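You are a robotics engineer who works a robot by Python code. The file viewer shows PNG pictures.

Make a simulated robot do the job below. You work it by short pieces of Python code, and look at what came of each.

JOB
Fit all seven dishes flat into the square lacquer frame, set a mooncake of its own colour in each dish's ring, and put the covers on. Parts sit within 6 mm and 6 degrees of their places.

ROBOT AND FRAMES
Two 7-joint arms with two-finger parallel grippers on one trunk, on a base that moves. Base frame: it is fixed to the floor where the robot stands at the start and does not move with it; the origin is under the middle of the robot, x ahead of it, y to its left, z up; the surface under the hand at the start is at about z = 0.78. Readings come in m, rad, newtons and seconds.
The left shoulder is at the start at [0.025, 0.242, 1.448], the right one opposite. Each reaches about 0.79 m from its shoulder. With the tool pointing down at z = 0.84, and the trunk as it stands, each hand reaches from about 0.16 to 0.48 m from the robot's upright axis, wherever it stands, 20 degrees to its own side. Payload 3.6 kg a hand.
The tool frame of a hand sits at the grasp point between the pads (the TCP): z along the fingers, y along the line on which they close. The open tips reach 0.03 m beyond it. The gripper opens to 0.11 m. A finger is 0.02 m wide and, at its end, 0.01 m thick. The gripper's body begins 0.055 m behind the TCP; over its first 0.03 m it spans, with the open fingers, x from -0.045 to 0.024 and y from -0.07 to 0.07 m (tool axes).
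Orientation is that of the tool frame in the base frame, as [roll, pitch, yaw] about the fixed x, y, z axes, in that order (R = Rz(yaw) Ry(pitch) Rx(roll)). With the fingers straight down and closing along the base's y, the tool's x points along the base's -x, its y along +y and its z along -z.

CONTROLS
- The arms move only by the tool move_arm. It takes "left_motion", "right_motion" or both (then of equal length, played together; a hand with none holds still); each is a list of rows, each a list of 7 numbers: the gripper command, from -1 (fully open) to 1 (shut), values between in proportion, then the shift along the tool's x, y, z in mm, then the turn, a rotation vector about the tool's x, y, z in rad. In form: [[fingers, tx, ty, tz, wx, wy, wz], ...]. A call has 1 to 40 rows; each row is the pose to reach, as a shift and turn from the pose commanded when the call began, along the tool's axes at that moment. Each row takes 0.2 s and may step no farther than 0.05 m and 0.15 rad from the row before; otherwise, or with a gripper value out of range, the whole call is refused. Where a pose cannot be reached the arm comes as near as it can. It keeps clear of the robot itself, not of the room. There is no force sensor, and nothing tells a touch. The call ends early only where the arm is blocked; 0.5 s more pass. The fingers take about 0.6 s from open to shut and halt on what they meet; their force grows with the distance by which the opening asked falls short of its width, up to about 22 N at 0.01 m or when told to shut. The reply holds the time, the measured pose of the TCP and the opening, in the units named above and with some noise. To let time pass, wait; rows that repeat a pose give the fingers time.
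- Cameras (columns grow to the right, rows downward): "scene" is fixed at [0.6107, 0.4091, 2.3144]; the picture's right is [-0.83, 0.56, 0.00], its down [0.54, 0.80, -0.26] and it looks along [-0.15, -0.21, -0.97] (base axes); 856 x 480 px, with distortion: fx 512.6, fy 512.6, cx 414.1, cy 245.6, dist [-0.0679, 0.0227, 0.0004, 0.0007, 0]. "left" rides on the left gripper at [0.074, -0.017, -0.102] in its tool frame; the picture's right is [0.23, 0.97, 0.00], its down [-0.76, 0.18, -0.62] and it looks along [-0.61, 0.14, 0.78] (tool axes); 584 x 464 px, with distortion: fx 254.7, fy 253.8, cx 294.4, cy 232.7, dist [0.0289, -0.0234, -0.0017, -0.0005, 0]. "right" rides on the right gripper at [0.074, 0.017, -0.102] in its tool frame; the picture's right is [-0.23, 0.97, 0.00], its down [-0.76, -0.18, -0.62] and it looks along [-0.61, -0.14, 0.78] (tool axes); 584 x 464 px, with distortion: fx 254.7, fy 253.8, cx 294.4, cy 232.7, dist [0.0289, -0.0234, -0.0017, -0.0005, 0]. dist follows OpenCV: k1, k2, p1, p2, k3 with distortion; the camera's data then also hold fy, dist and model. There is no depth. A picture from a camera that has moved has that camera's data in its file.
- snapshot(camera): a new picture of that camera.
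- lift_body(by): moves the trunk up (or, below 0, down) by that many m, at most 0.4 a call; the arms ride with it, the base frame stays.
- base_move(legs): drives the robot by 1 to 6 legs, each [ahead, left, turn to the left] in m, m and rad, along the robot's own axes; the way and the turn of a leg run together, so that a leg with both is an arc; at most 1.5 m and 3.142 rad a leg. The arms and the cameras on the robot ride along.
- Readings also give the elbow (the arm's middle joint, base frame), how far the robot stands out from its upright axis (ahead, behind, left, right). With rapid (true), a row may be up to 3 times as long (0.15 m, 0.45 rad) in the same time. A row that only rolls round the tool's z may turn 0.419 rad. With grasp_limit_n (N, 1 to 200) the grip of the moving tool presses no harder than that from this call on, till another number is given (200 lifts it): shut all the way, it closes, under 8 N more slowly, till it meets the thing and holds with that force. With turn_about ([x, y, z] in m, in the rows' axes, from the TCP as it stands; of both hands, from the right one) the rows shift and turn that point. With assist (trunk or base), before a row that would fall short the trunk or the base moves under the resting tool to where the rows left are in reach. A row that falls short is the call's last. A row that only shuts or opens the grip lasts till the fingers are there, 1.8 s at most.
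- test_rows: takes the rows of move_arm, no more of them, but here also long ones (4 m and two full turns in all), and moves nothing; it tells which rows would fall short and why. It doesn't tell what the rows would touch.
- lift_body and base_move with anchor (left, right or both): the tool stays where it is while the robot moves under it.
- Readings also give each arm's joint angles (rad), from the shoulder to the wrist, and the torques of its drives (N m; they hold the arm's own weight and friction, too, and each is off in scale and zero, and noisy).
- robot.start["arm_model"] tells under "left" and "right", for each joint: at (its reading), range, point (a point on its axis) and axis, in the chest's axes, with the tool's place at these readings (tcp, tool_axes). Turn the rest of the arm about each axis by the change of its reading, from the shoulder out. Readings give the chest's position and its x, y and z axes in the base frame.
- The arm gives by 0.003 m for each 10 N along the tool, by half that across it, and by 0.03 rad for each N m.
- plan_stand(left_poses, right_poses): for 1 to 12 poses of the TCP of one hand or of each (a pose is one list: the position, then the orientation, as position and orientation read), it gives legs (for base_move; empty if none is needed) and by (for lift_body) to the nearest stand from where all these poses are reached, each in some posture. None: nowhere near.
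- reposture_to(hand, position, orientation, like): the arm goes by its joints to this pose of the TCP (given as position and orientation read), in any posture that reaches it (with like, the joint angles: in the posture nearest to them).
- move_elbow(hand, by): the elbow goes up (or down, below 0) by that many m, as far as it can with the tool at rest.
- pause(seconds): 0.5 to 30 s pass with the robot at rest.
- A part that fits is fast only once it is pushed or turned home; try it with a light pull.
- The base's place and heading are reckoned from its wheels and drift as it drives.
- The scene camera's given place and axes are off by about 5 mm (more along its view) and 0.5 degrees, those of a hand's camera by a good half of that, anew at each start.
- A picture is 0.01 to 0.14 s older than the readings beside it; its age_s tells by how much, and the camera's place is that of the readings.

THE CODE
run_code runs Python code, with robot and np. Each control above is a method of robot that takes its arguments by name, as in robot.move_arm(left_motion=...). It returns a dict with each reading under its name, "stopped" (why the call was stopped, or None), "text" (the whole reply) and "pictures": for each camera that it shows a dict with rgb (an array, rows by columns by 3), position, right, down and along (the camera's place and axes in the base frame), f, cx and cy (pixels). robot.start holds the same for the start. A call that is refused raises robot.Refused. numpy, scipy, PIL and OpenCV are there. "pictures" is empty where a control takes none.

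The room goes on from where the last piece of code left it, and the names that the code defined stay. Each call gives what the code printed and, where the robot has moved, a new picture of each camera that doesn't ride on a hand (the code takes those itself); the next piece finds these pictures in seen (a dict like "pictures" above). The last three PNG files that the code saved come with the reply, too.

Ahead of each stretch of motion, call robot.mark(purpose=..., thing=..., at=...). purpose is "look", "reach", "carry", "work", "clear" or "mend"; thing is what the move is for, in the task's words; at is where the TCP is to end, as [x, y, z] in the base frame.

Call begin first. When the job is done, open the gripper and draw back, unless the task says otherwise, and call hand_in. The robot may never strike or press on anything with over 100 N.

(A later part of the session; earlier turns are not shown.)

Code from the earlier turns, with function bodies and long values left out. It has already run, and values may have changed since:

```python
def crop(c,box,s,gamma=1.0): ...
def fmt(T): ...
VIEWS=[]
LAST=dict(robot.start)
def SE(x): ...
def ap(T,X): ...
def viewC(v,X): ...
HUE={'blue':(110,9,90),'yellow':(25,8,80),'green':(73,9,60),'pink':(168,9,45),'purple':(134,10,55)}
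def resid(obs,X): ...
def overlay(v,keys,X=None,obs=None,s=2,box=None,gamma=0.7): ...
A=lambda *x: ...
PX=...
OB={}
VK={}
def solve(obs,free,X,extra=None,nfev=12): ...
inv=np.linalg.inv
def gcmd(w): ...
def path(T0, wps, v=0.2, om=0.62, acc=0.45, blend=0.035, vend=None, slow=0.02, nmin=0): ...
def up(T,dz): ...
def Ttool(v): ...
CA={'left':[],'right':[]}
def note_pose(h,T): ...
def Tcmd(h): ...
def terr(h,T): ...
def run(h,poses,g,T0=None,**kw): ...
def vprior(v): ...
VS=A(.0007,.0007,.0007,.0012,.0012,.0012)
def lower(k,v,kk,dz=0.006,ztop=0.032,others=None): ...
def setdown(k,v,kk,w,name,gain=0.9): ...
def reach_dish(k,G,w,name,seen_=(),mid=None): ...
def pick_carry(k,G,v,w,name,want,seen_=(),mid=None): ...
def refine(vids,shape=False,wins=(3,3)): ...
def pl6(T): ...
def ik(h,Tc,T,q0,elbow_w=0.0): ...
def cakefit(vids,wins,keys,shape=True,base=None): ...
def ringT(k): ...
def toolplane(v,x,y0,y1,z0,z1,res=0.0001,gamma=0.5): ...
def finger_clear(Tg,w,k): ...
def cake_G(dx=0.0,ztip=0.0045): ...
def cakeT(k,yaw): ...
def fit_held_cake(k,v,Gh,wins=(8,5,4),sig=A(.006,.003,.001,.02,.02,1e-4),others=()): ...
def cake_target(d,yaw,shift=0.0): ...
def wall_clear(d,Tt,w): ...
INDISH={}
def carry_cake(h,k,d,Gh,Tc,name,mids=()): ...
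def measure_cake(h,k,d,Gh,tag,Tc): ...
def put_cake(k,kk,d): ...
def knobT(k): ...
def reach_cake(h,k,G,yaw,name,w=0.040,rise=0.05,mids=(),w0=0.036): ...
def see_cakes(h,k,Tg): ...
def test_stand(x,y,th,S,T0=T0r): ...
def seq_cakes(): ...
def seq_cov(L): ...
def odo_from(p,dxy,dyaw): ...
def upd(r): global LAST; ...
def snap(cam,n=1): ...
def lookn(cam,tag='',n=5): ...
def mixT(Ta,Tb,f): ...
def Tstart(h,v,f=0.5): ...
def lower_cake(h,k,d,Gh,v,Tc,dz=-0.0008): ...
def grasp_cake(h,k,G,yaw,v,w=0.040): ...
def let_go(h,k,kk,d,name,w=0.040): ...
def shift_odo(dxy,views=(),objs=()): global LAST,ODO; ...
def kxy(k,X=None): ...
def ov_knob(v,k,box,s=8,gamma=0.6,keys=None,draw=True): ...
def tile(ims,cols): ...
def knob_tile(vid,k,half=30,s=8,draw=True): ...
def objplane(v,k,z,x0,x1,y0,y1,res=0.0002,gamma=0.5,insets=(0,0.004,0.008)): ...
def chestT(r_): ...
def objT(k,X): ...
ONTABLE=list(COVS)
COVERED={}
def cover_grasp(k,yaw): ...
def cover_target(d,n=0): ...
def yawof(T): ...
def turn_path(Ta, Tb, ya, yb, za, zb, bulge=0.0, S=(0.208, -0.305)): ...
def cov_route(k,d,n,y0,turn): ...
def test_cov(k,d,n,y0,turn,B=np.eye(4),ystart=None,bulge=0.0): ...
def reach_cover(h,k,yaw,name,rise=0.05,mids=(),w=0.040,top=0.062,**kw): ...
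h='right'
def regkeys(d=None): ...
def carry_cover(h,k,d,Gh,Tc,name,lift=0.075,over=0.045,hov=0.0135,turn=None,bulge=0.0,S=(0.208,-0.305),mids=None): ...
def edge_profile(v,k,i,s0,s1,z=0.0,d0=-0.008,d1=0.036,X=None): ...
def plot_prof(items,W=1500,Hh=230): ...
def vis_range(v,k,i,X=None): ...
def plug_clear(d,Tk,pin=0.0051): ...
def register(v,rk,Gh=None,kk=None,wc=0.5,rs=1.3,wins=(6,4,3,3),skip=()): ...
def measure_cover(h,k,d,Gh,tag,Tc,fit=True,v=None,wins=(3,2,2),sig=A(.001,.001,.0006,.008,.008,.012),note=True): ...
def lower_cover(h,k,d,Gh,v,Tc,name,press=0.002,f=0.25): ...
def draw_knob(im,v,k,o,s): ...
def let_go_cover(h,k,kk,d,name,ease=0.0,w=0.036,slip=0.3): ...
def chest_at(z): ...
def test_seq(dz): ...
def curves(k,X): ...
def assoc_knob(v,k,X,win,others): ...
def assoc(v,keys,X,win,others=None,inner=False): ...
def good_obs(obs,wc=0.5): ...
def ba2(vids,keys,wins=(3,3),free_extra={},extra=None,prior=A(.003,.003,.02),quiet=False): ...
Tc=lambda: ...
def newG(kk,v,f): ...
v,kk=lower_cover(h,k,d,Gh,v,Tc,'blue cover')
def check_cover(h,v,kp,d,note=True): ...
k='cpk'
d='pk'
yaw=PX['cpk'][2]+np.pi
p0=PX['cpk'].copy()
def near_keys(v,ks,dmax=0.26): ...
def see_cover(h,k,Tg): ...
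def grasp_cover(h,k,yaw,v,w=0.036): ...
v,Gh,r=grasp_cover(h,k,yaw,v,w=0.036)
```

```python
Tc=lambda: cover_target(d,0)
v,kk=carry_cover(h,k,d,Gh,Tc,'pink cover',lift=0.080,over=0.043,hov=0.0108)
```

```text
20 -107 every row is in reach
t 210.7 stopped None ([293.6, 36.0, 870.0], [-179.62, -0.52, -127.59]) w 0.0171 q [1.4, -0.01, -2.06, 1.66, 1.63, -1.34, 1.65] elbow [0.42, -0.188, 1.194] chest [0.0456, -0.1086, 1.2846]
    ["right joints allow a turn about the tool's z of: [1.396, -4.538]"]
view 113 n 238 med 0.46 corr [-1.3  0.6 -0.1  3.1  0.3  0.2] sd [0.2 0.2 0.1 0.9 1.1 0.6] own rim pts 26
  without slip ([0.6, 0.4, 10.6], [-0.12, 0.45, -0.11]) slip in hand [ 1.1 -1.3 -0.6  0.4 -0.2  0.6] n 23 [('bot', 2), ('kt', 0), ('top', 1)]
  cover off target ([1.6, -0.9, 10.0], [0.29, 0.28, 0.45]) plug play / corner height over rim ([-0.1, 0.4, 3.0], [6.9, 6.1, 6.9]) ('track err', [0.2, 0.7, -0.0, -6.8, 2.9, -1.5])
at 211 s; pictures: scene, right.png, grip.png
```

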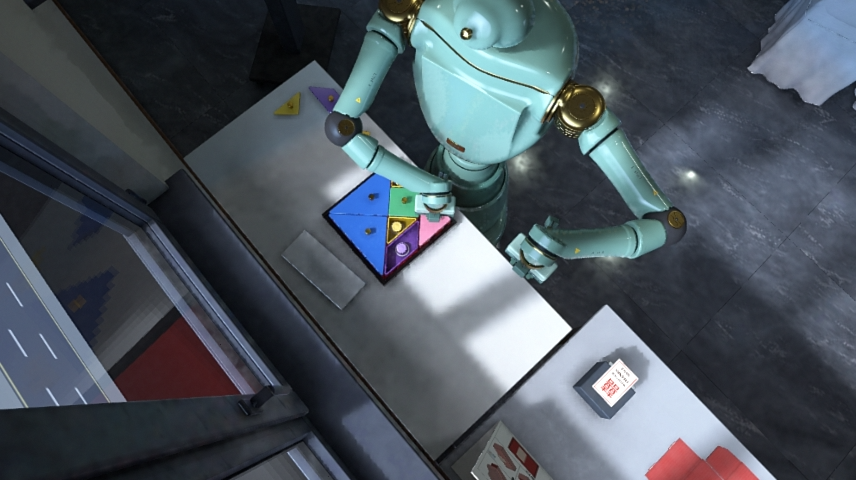

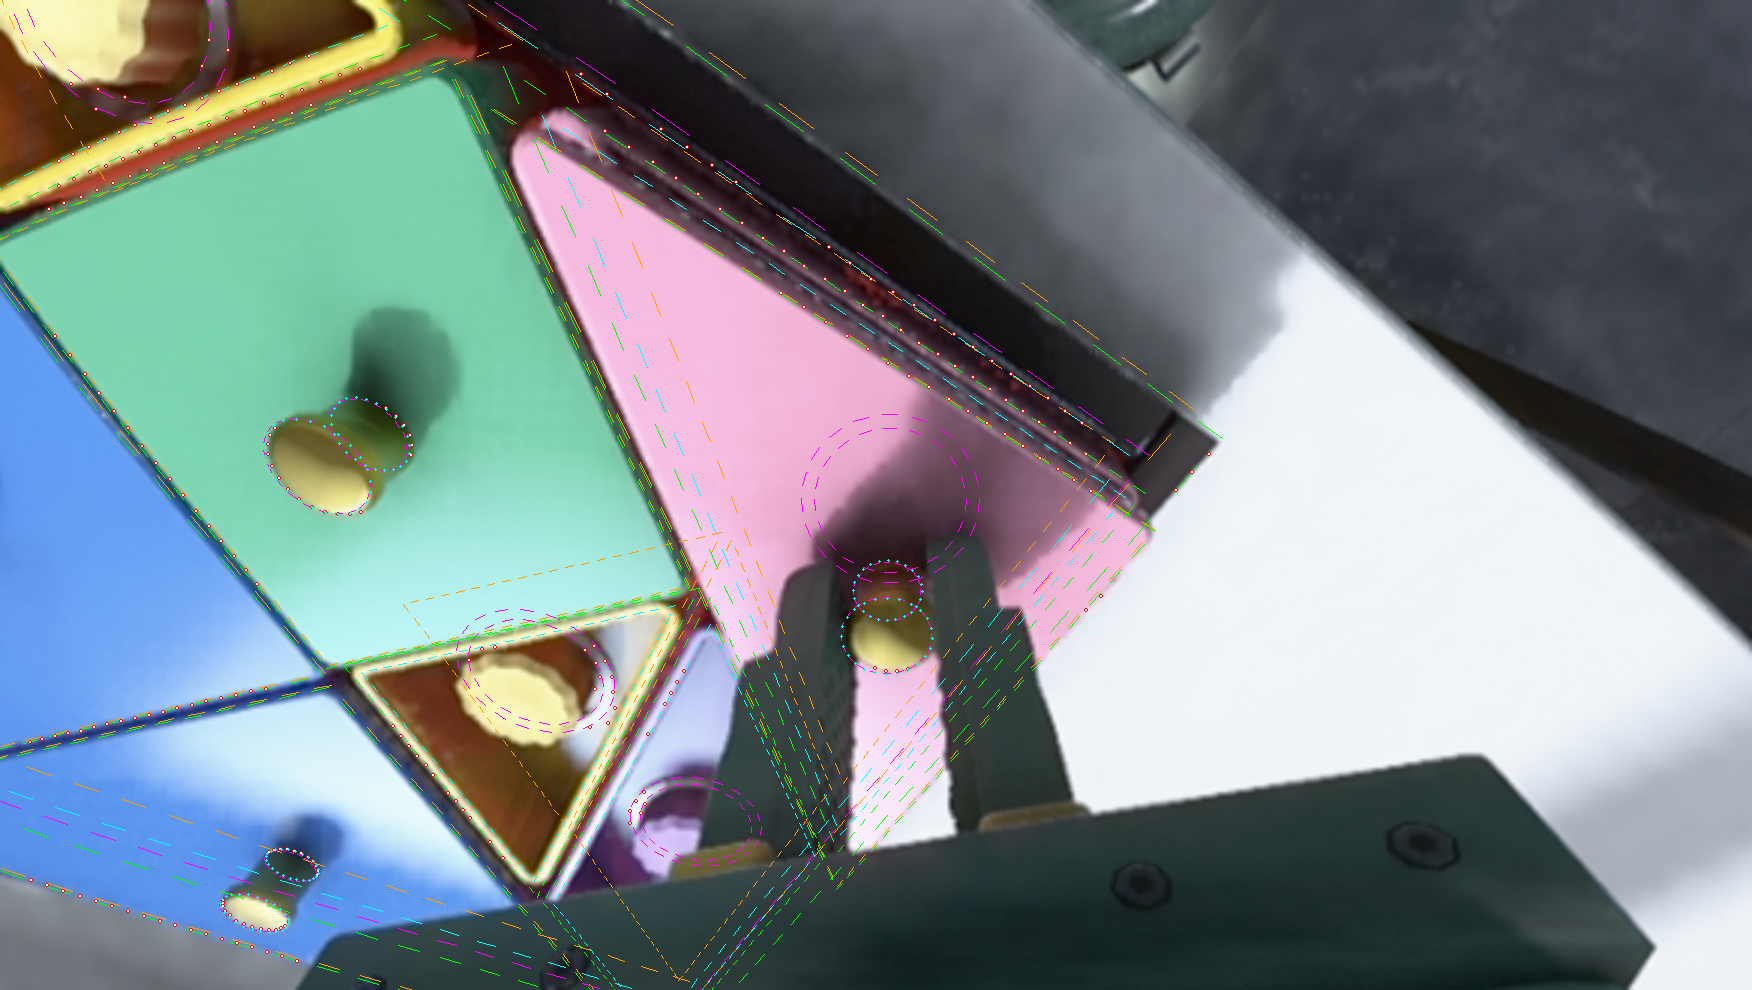

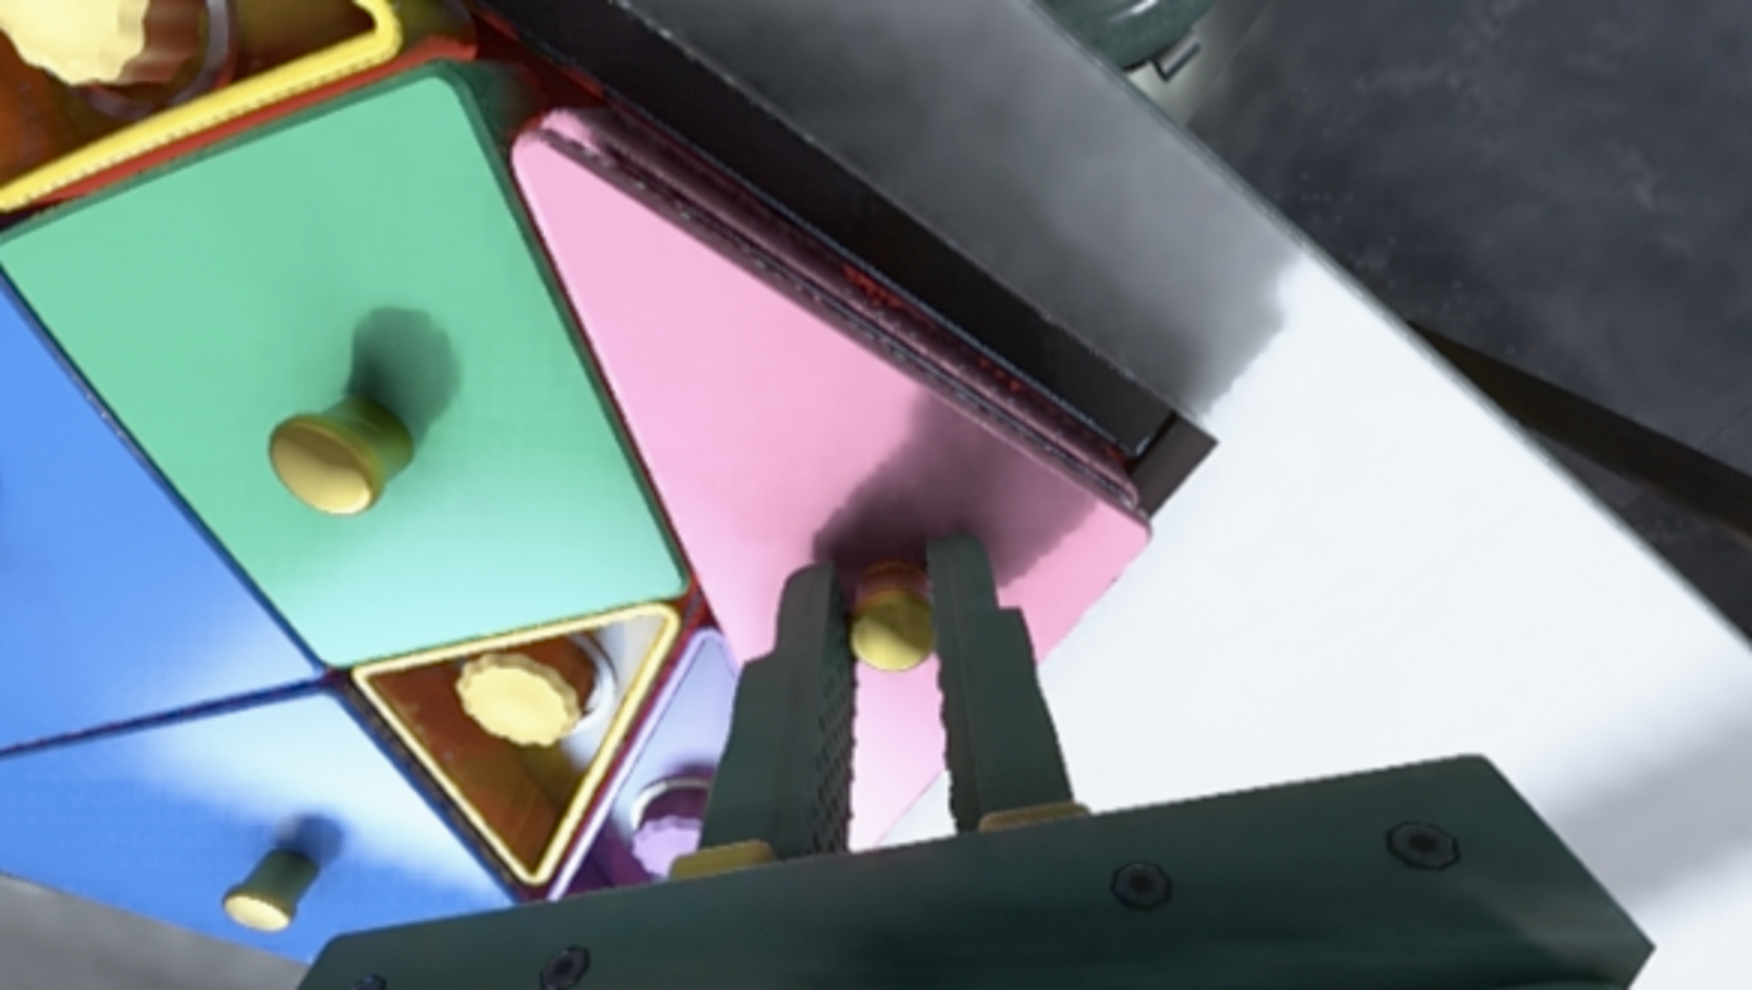

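```python
HUE['pink']=(165,13,30)
PX[kk][:]=0
for wc,rs in [(1,1.2),(0.5,1.2),(0.0,1.2),(0.5,0.6)]:
    obs,sd=register(v,regkeys(),Gh,kk,wc,rs); rr=np.concatenate(resid(obs,PX))
    print(wc,rs,len(rr),'med %.2f'%np.median(np.abs(rr)),(PX['view%d'%v['id']]*1000).round(1),fmt(inv(Tc())@objT(kk,PX)),plug_clear(d,objT(kk,PX)))
print([(o['k'],o['key'],len(o['s']),round(float(np.median(r_)),2)) for o,r_ in zip(obs,resid(obs,PX))])
o2=assoc(v,[kk],PX,3,others=[kk]); print('held edges',[(o['key'],len(o['s']),np.round(np.median(r_),2)) for o,r_ in zip(o2,resid(o2,PX))])
overlay(v,[kk,'pkP','F'],obs=obs+o2,s=6,box=(150,0,420,260)).save('right.png')
```

```text
1 1.2 244 med 0.29 [-1.6  0.7 -0.4  2.4  1.1  0. ] ([0.5, 0.3, 10.9], [-0.11, 0.4, -0.07]) ([1.6, 0.9, 1.6], [8.2, 7.0, 7.5])
0.5 1.2 238 med 0.46 [-1.3  0.6 -0.1  3.1  0.3  0.2] ([0.6, 0.4, 10.6], [-0.12, 0.45, -0.11]) ([1.7, 0.8, 1.5], [7.9, 6.6, 7.1])
0.0 1.2 121 med 0.32 [-1.6  0.6  0.1  3.7  1.   1.5] ([0.5, 0.3, 10.4], [-0.04, 0.46, -0.14]) ([1.6, 0.8, 1.5], [7.7, 6.4, 7.0])
0.5 0.6 237 med 0.47 [-1.4  0.3 -0.2  1.2  0.3  0.1] ([0.5, 0.3, 10.6], [-0.15, 0.34, -0.11]) ([1.7, 0.8, 1.5], [7.8, 6.8, 7.1])
[('F', ('top', 3), 3, 0.25), ('F', ('in', 0), 20, 0.28), ('y1P', ('top', 2), 18, -1.13), ('y1P', ('in', 2), 16, 0.09), ('y1P', ('ro', 0), 3, 0.01), ('y1P', ('ri', 0), 3, -0.09), ('y2P', ('top', 2), 11, -0.53), ('y2P', ('in', 1), 2, -0.81), ('y2P', ('ro', 0), 8, 0.54), ('y2P', ('ri', 0), 5, -0.61), ('pkP', ('top', 2), 26, -0.36), ('puP', ('in', 2), 5, 0.33), ('puP', ('ro', 0), 4, 0.05), ('puP', ('ri', 0), 2, -0.3), ('cgrP', ('top', 0), 16, -1.46), ('cgrP', ('top', 1), 16, 0.74), ('cbBP', ('top', 0), 18, 0.09), ('cbAP', ('top', 1), 18, 0.02), ('cgrP', ('kt', 0), 13, 0.75), ('cgrP', ('kb', 0), 6, -1.63), ('cbBP', ('kt', 0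), 13, 0.25), ('cbBP', ('kb', 0), 11, -0.5)]
held edges [(('top', 1), 3, np.float64(0.13)), (('bot', 2), 6, np.float64(2.63)), (('kt', 0), 3, np.float64(-0.25))]
at 211 s; pictures: right.png
```

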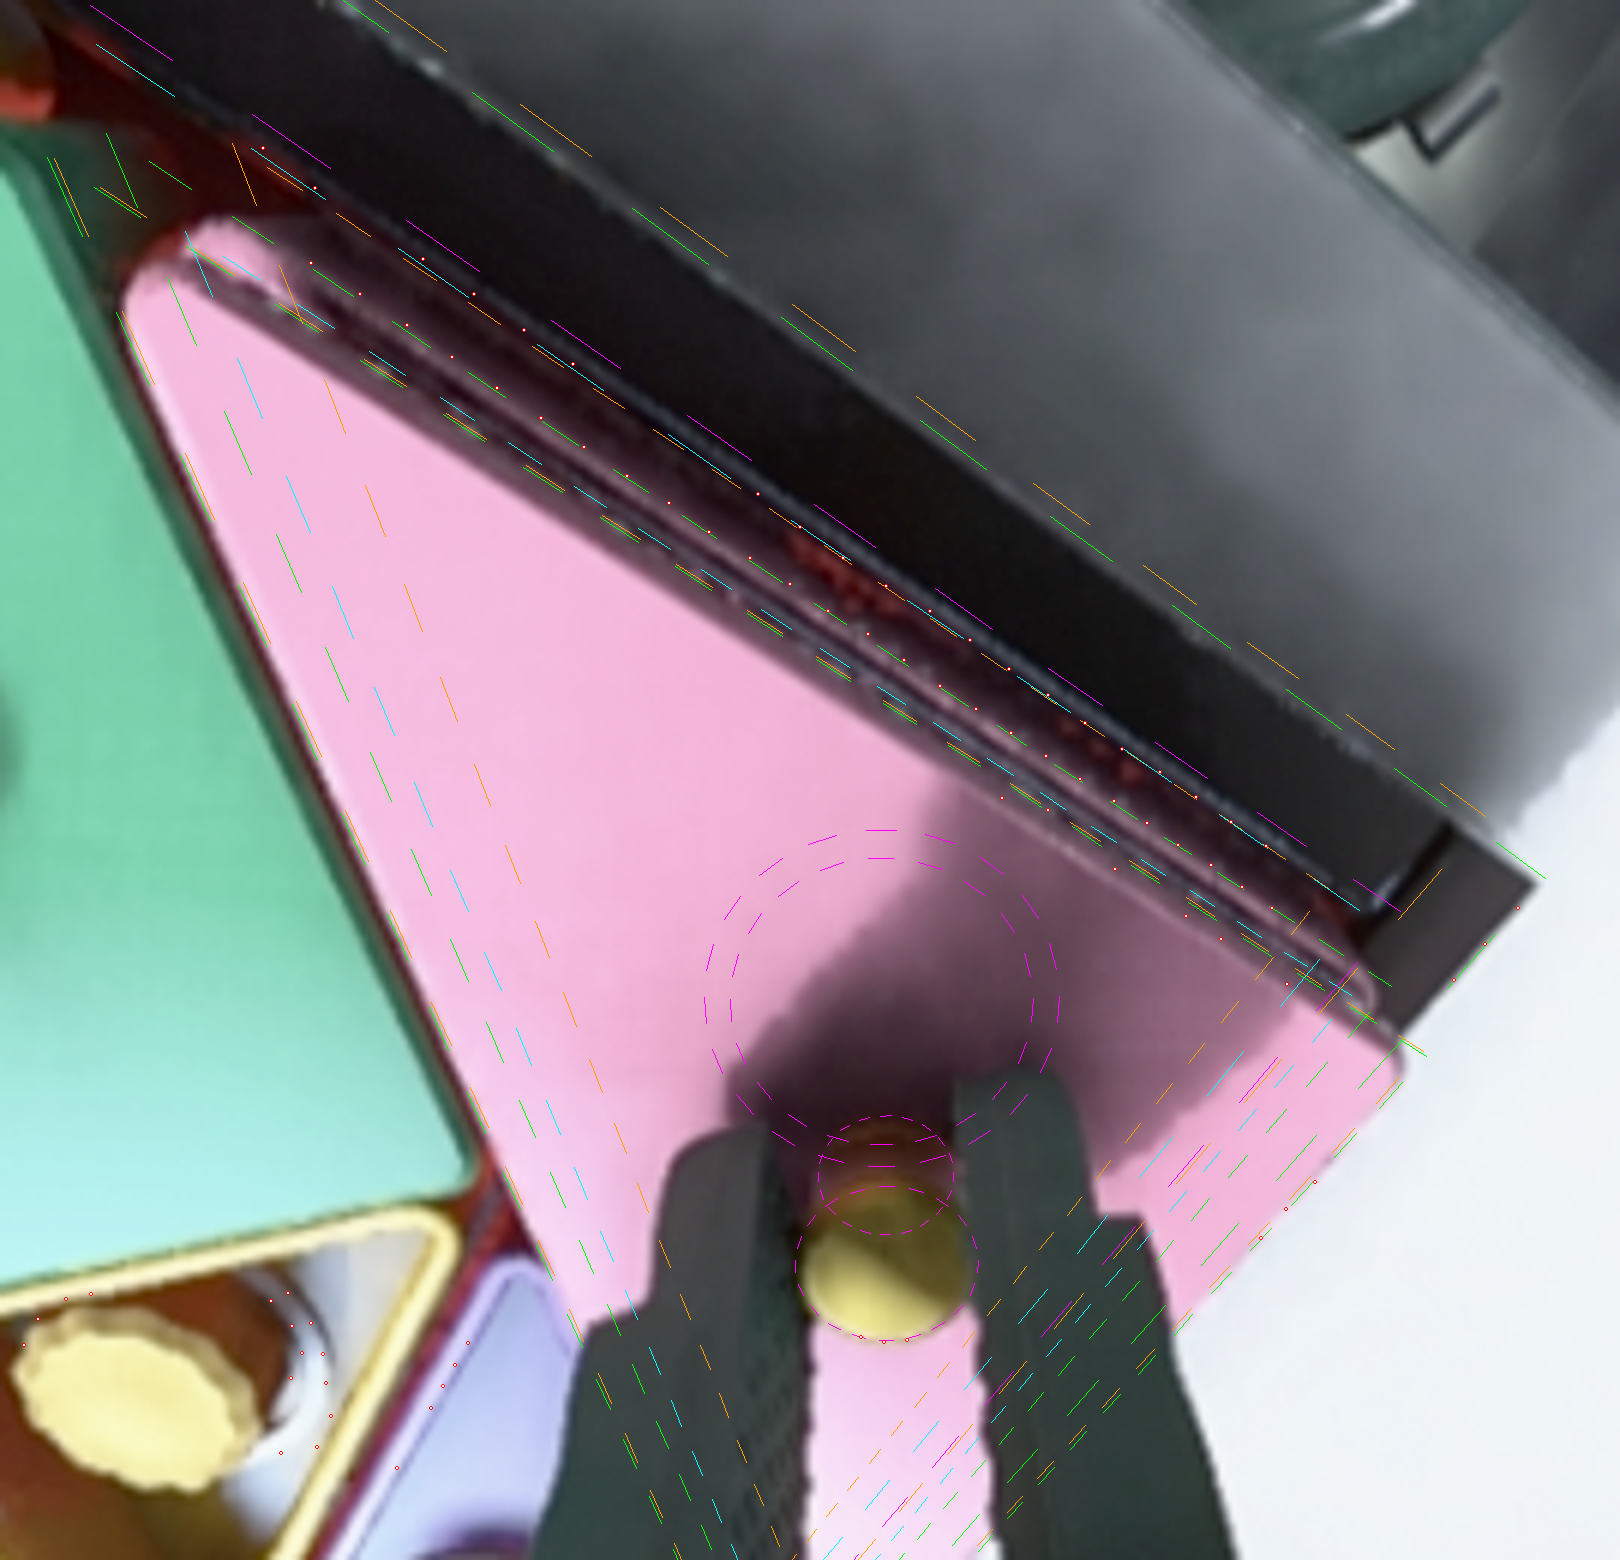

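```python
obs,sd=register(v,regkeys(),Gh,kk,1.0,1.0)
v,kk=lower_cover(h,k,d,Gh,v,Tc,'pink cover')
```

```text
t 211.7 stopped None ([293.6, 31.8, 862.8], [-179.74, 0.11, -127.53]) w 0.0171 q [1.37, -0.01, -2.07, 1.66, 1.59, -1.32, 1.65] elbow [0.417, -0.191, 1.19] chest [0.0444, -0.1076, 1.2851]
    ["right joints allow a turn about the tool's z of: [1.222, -4.538]"]
rows 4 torque change [-3.99  1.18 -3.31 -2.28 -0.26  0.    0.04]
view 114 n 192 med 0.49 corr [-0.8  0.4  0.7  0.7  0.2  1.1] sd [0.2 0.2 0.1 0.9 1.1 0.6] own rim pts 0
  without slip ([-0.7, 0.1, 2.8], [-0.03, -0.13, 0.01]) slip in hand [-1.6  0.3  1.6 -1.2 -0.5 -0.1] n 43 [('bot', 2), ('kt', 0), ('top', 0), ('top', 1)]
  cover off target ([-2.3, 0.4, 4.4], [-1.26, -0.61, -0.08]) plug play / corner height over rim ([1.8, 2.8, -0.6], [0.8, 2.5, -0.2]) ('track err', [-0.5, -0.2, 5.1, -2.8, 0.0, -0.5])
at 212 s; pictures: scene, right.png, grip.png
```

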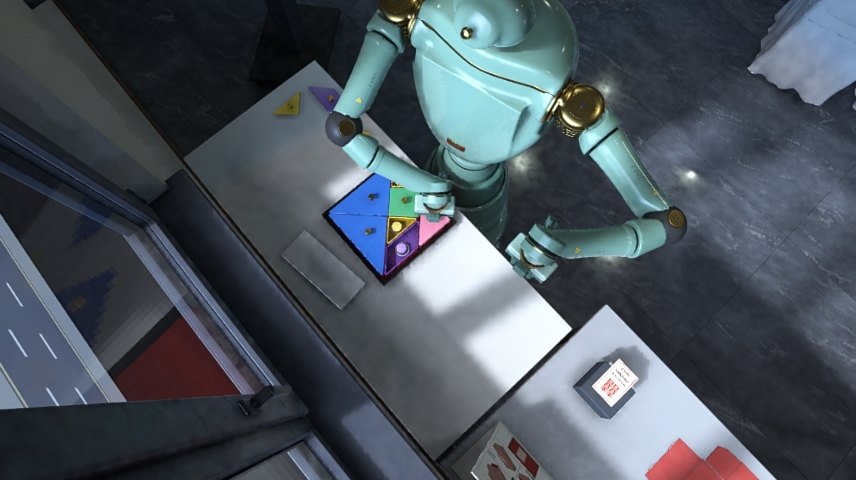

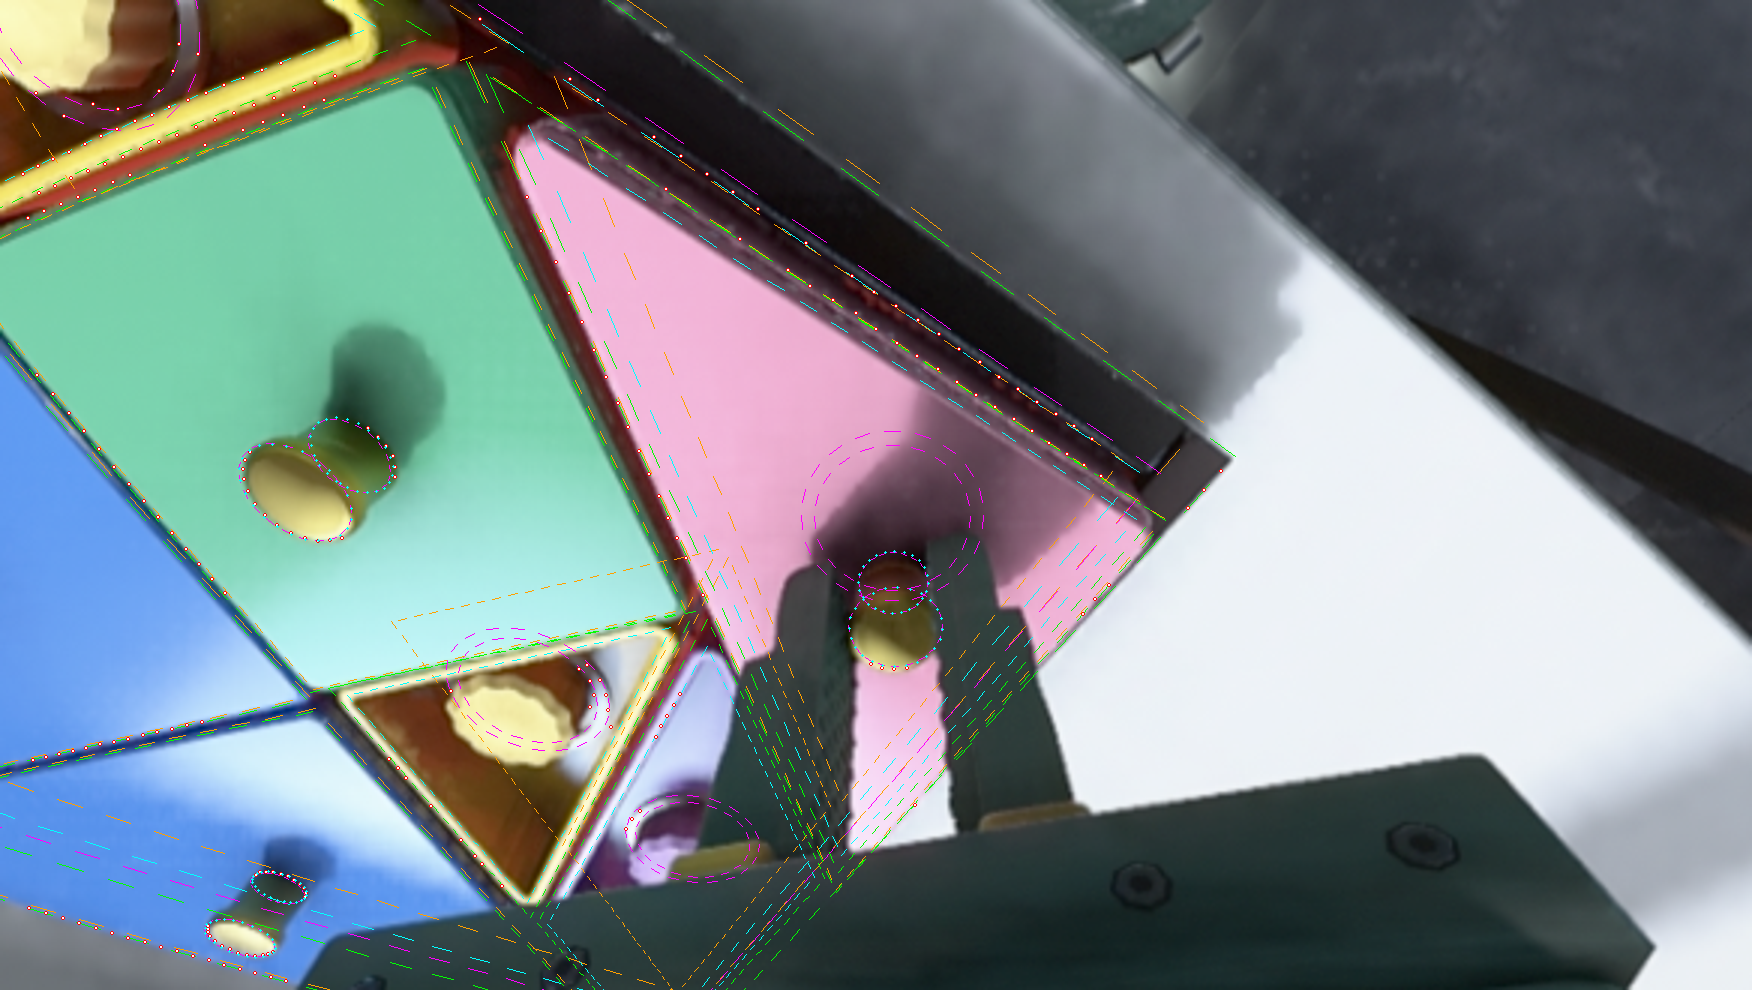

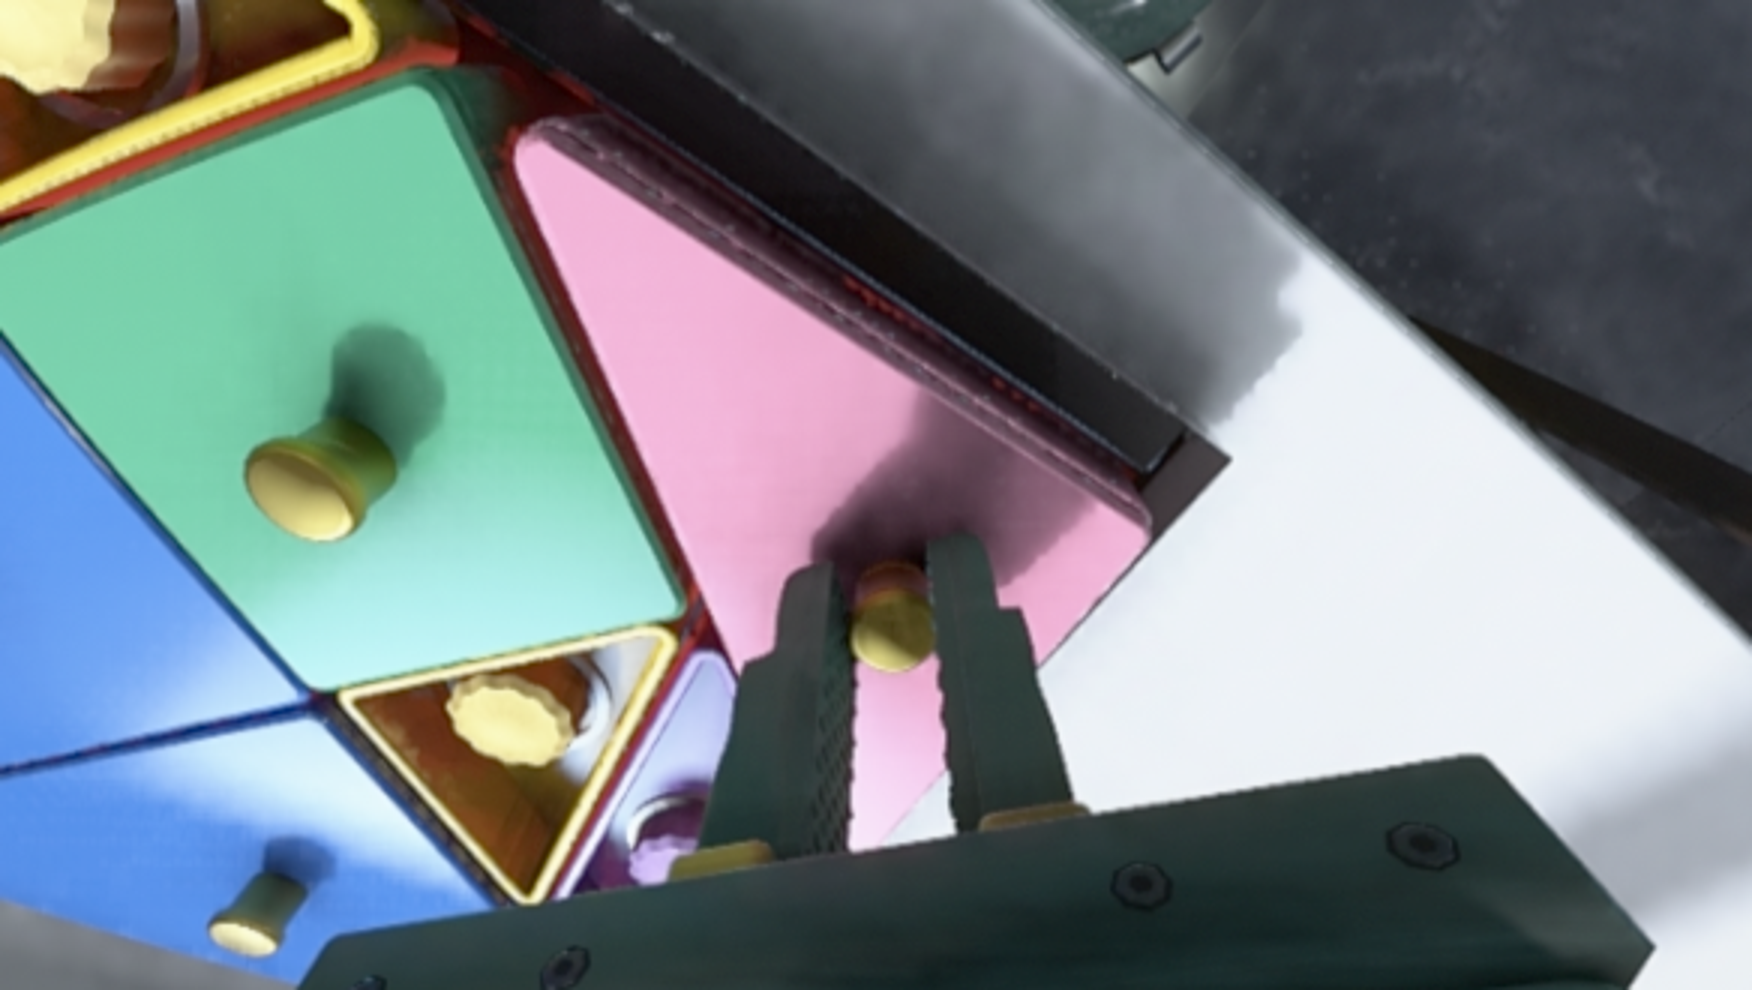

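```python
vd=v; vh=VIEWS[113]; PX[kk][:]=0
for w_,kq in ((vh,'cpk_h113'),(vd,kk)):
    PX[kq][:]=0; obs,sd=register(w_,regkeys(),Gh,kq,1.0,1.0); print(fmt(inv(Tc())@objT(kq,PX)),plug_clear(d,objT(kq,PX)))
items=[]
for w_ in (vh,vd):
    for s0,s1 in ((0.1,0.35),(0.55,0.8)):
        items.append(('%d edge2 %.2f'%(w_['id'],s0),edge_profile(w_,'pkP',2,s0,s1,z=PX['H'][0],d0=-0.008,d1=0.012)))
items.append(('77 bare',edge_profile(VIEWS[77],'pkP',2,0.2,0.8,z=PX['H'][0],d0=-0.008,d1=0.012)))
plot_prof(items).save('edges.png')
tile([crop(vh,(150,20,300,140),6,0.55),crop(vd,(150,20,300,140),6,0.55),crop(vh,(280,100,430,220),6,0.55),crop(vd,(280,100,430,220),6,0.55)],2).save('grip.png')
```

```text
([0.5, 0.2, 10.9], [-0.11, 0.39, -0.08]) ([1.6, 0.9, 1.6], [8.2, 7.0, 7.4])
([-0.7, -0.2, 3.1], [0.01, -0.13, 0.02]) ([1.3, 2.1, 1.1], [-0.5, -0.1, -0.3])
at 212 s; pictures: edges.png, grip.png
```

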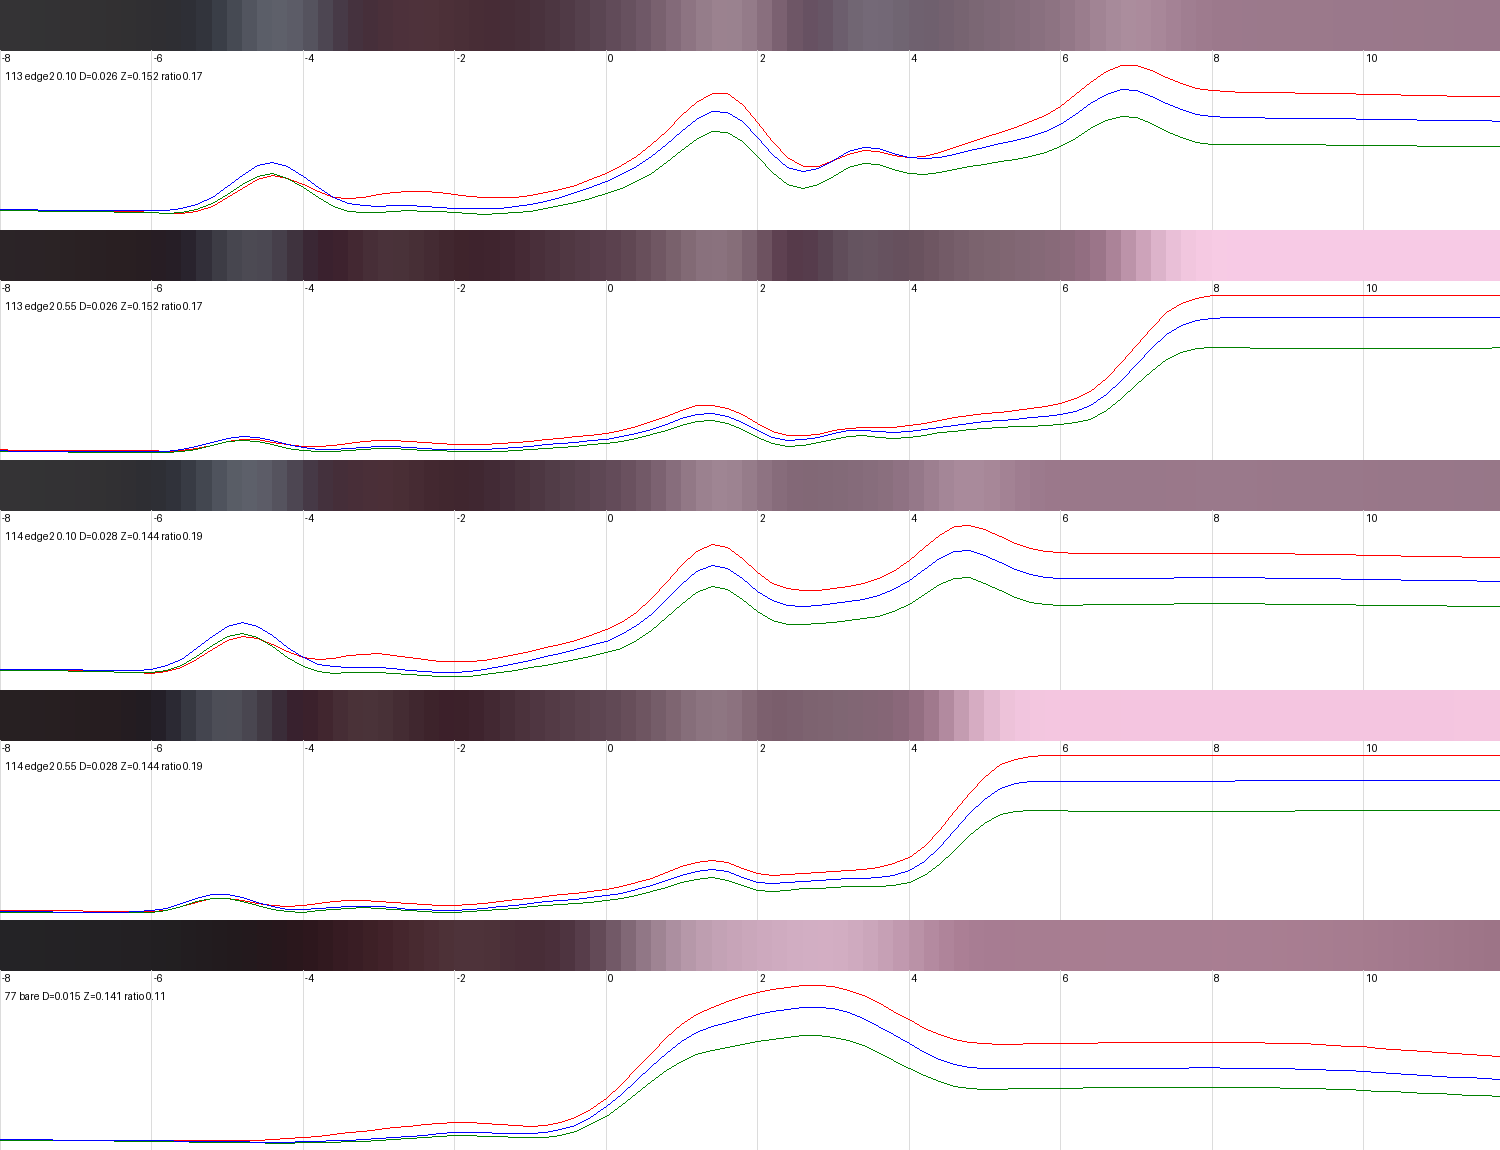

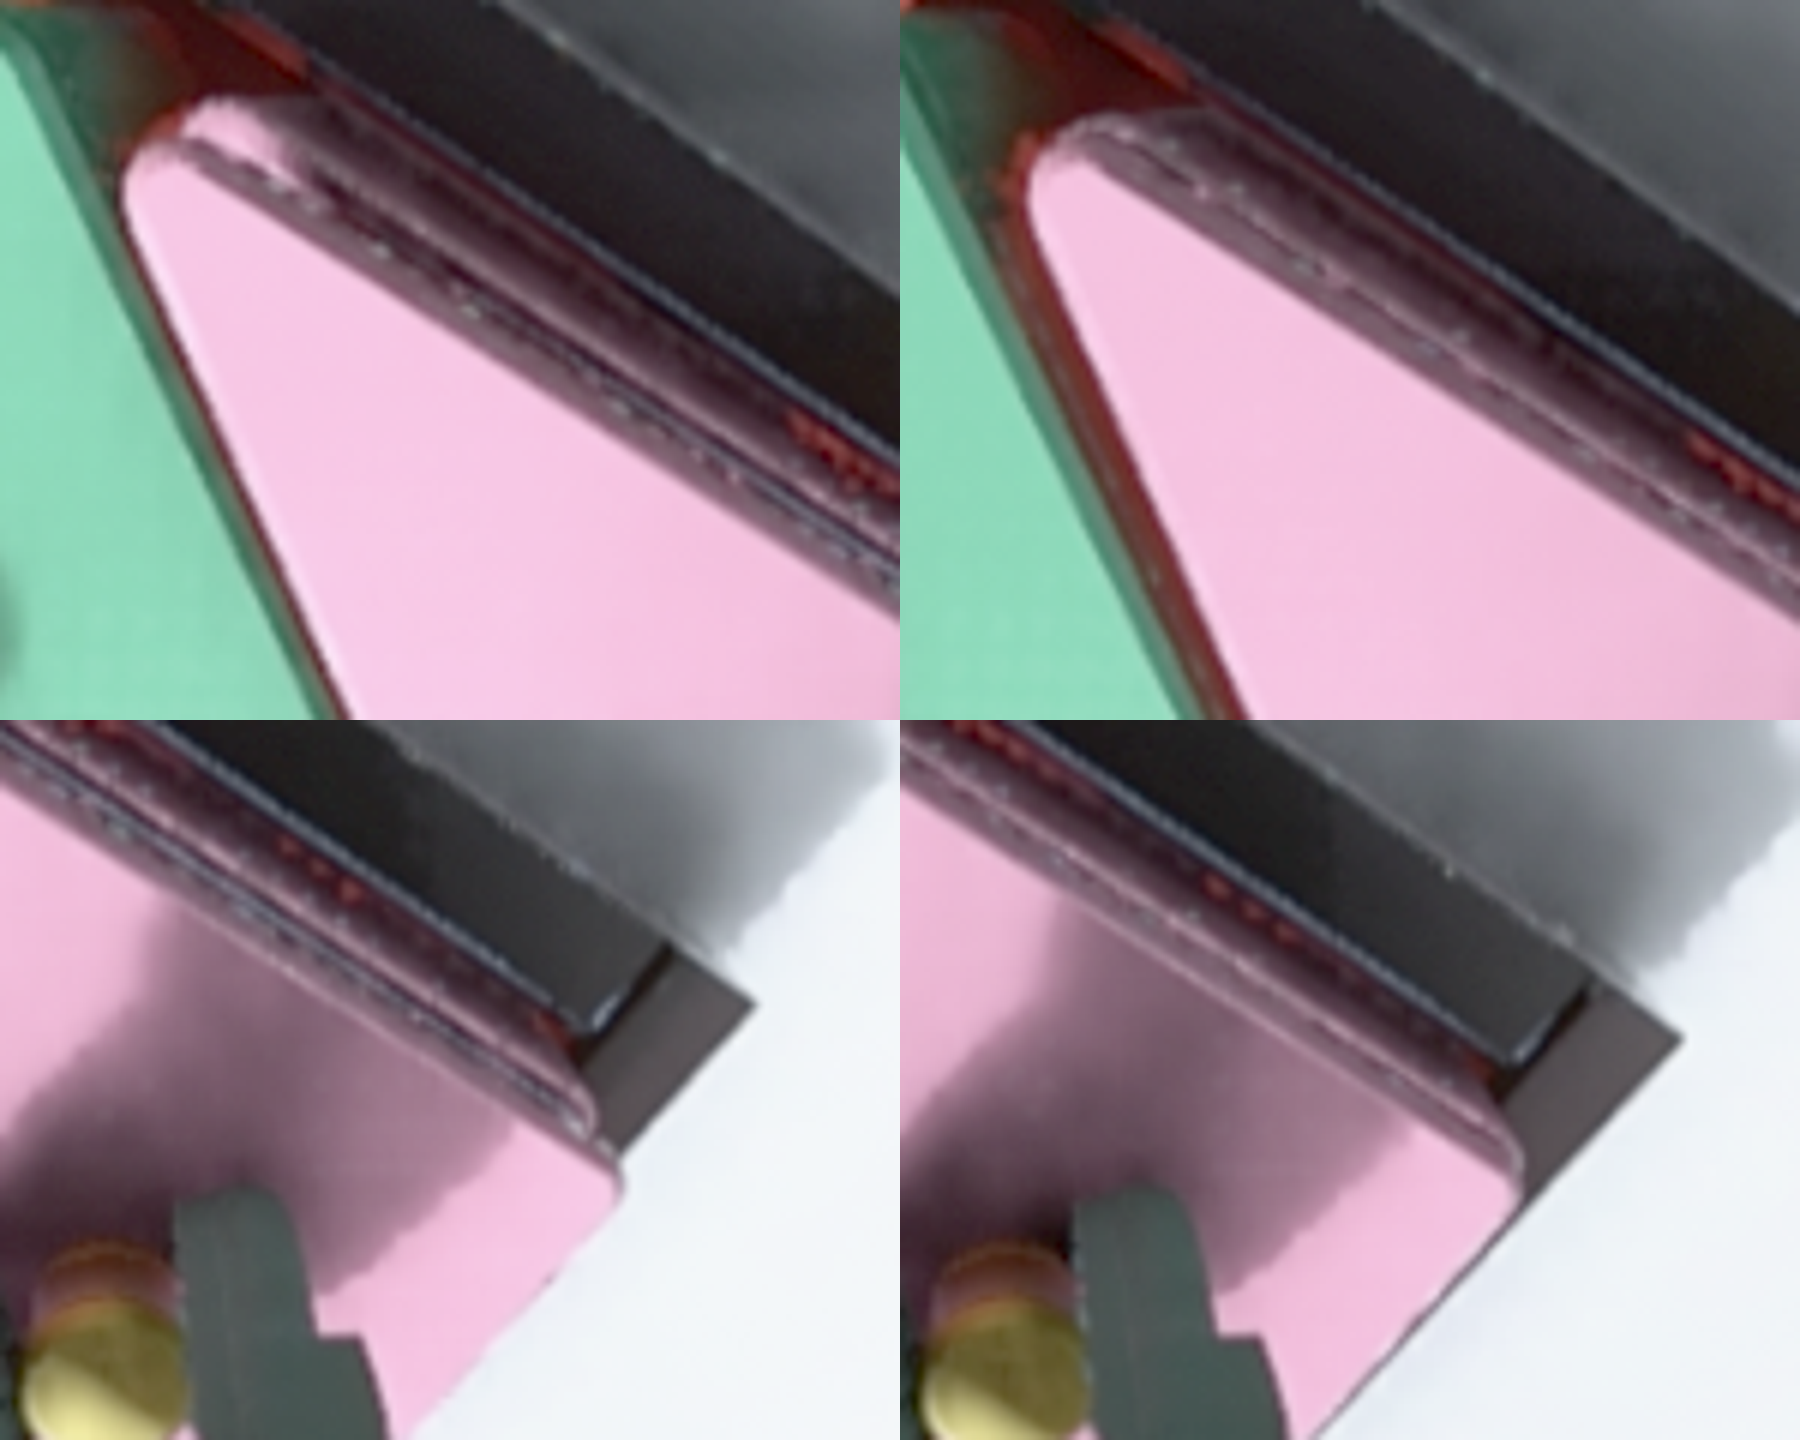

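```python
def nudge_cover(h,k,d,Gh,Tc,name,dxy_dish,rise=0.0055,extra=0.0):
    T0=Tcmd(h); sh=objT(d+'P',PX)[:3,:3]@np.r_[dxy_dish,0]
    def P(f,dz): T=up(T0,dz); T[:3,3]+=f*sh; return T
    robot.mark(purpose='mend',thing=name,at=P(1,-extra)[:3,3].tolist())
    pl=[P(0.3,rise),P(1,rise),P(1,rise*0.5),P(1,-extra)]
    r=run(h,pl,1,T0); CA[h].pop(); print(np.round(r[h+'_joint torques'],2))
    return measure_cover(h,k,d,Gh,'nudged '+d,Tc,fit=False,note=False)
print(np.round(LAST[h+'_joint torques'],2))
v,kk=nudge_cover(h,k,d,Gh,Tc,'pink cover',A(0.0010,-0.0001))
obs,sd=register(v,regkeys(),Gh,kk,1.0,1.0); print(fmt(inv(Tc())@objT(kk,PX)),plug_clear(d,objT(kk,PX)))
items=[]
for w_ in (vd,v):
    for s0,s1 in ((0.1,0.35),(0.55,0.8)):
        items.append(('%d edge2 %.2f'%(w_['id'],s0),edge_profile(w_,'pkP',2,s0,s1,z=PX['H'][0],d0=-0.008,d1=0.012)))
plot_prof(items).save('edges.png')
```

```text
[10.13  0.27  2.09 -0.62 -0.33  0.17  0.09]
t 212.7 stopped None ([293.6, 34.8, 862.5], [-179.74, 0.06, -127.65]) w 0.0171 q [1.37, -0.01, -2.07, 1.65, 1.6, -1.32, 1.64] elbow [0.417, -0.191, 1.19] chest [0.0446, -0.1078, 1.285]
    ["right joints allow a turn about the tool's z of: [1.396, -4.538]"]
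[ 9.64 -1.13  2.31 -0.78 -0.37  0.41  0.06]
view 115 n 199 med 0.47 corr [-0.2  0.6  1.1  0.8 -0.4 -0.4] sd [0.2 0.2 0.1 0.9 1.1 0.6] own rim pts 0
  without slip ([0.3, -0.6, 3.0], [-0.1, -0.17, 0.01]) slip in hand [0. 0. 0. 0. 0. 0.] n 0 []
  cover off target ([0.3, -0.6, 3.0], [-0.1, -0.17, 0.01]) plug play / corner height over rim ([0.9, 1.7, 2.2], [-0.5, -0.0, -0.4]) ('track err', [-0.0, -0.5, 5.3, -3.1, -1.4, -0.6])
([0.4, -0.9, 3.4], [-0.05, -0.14, 0.03]) ([0.6, 1.8, 2.4], [-0.2, 0.2, -0.0])
at 213 s; pictures: scene, right.png, grip.png, edges.png
```

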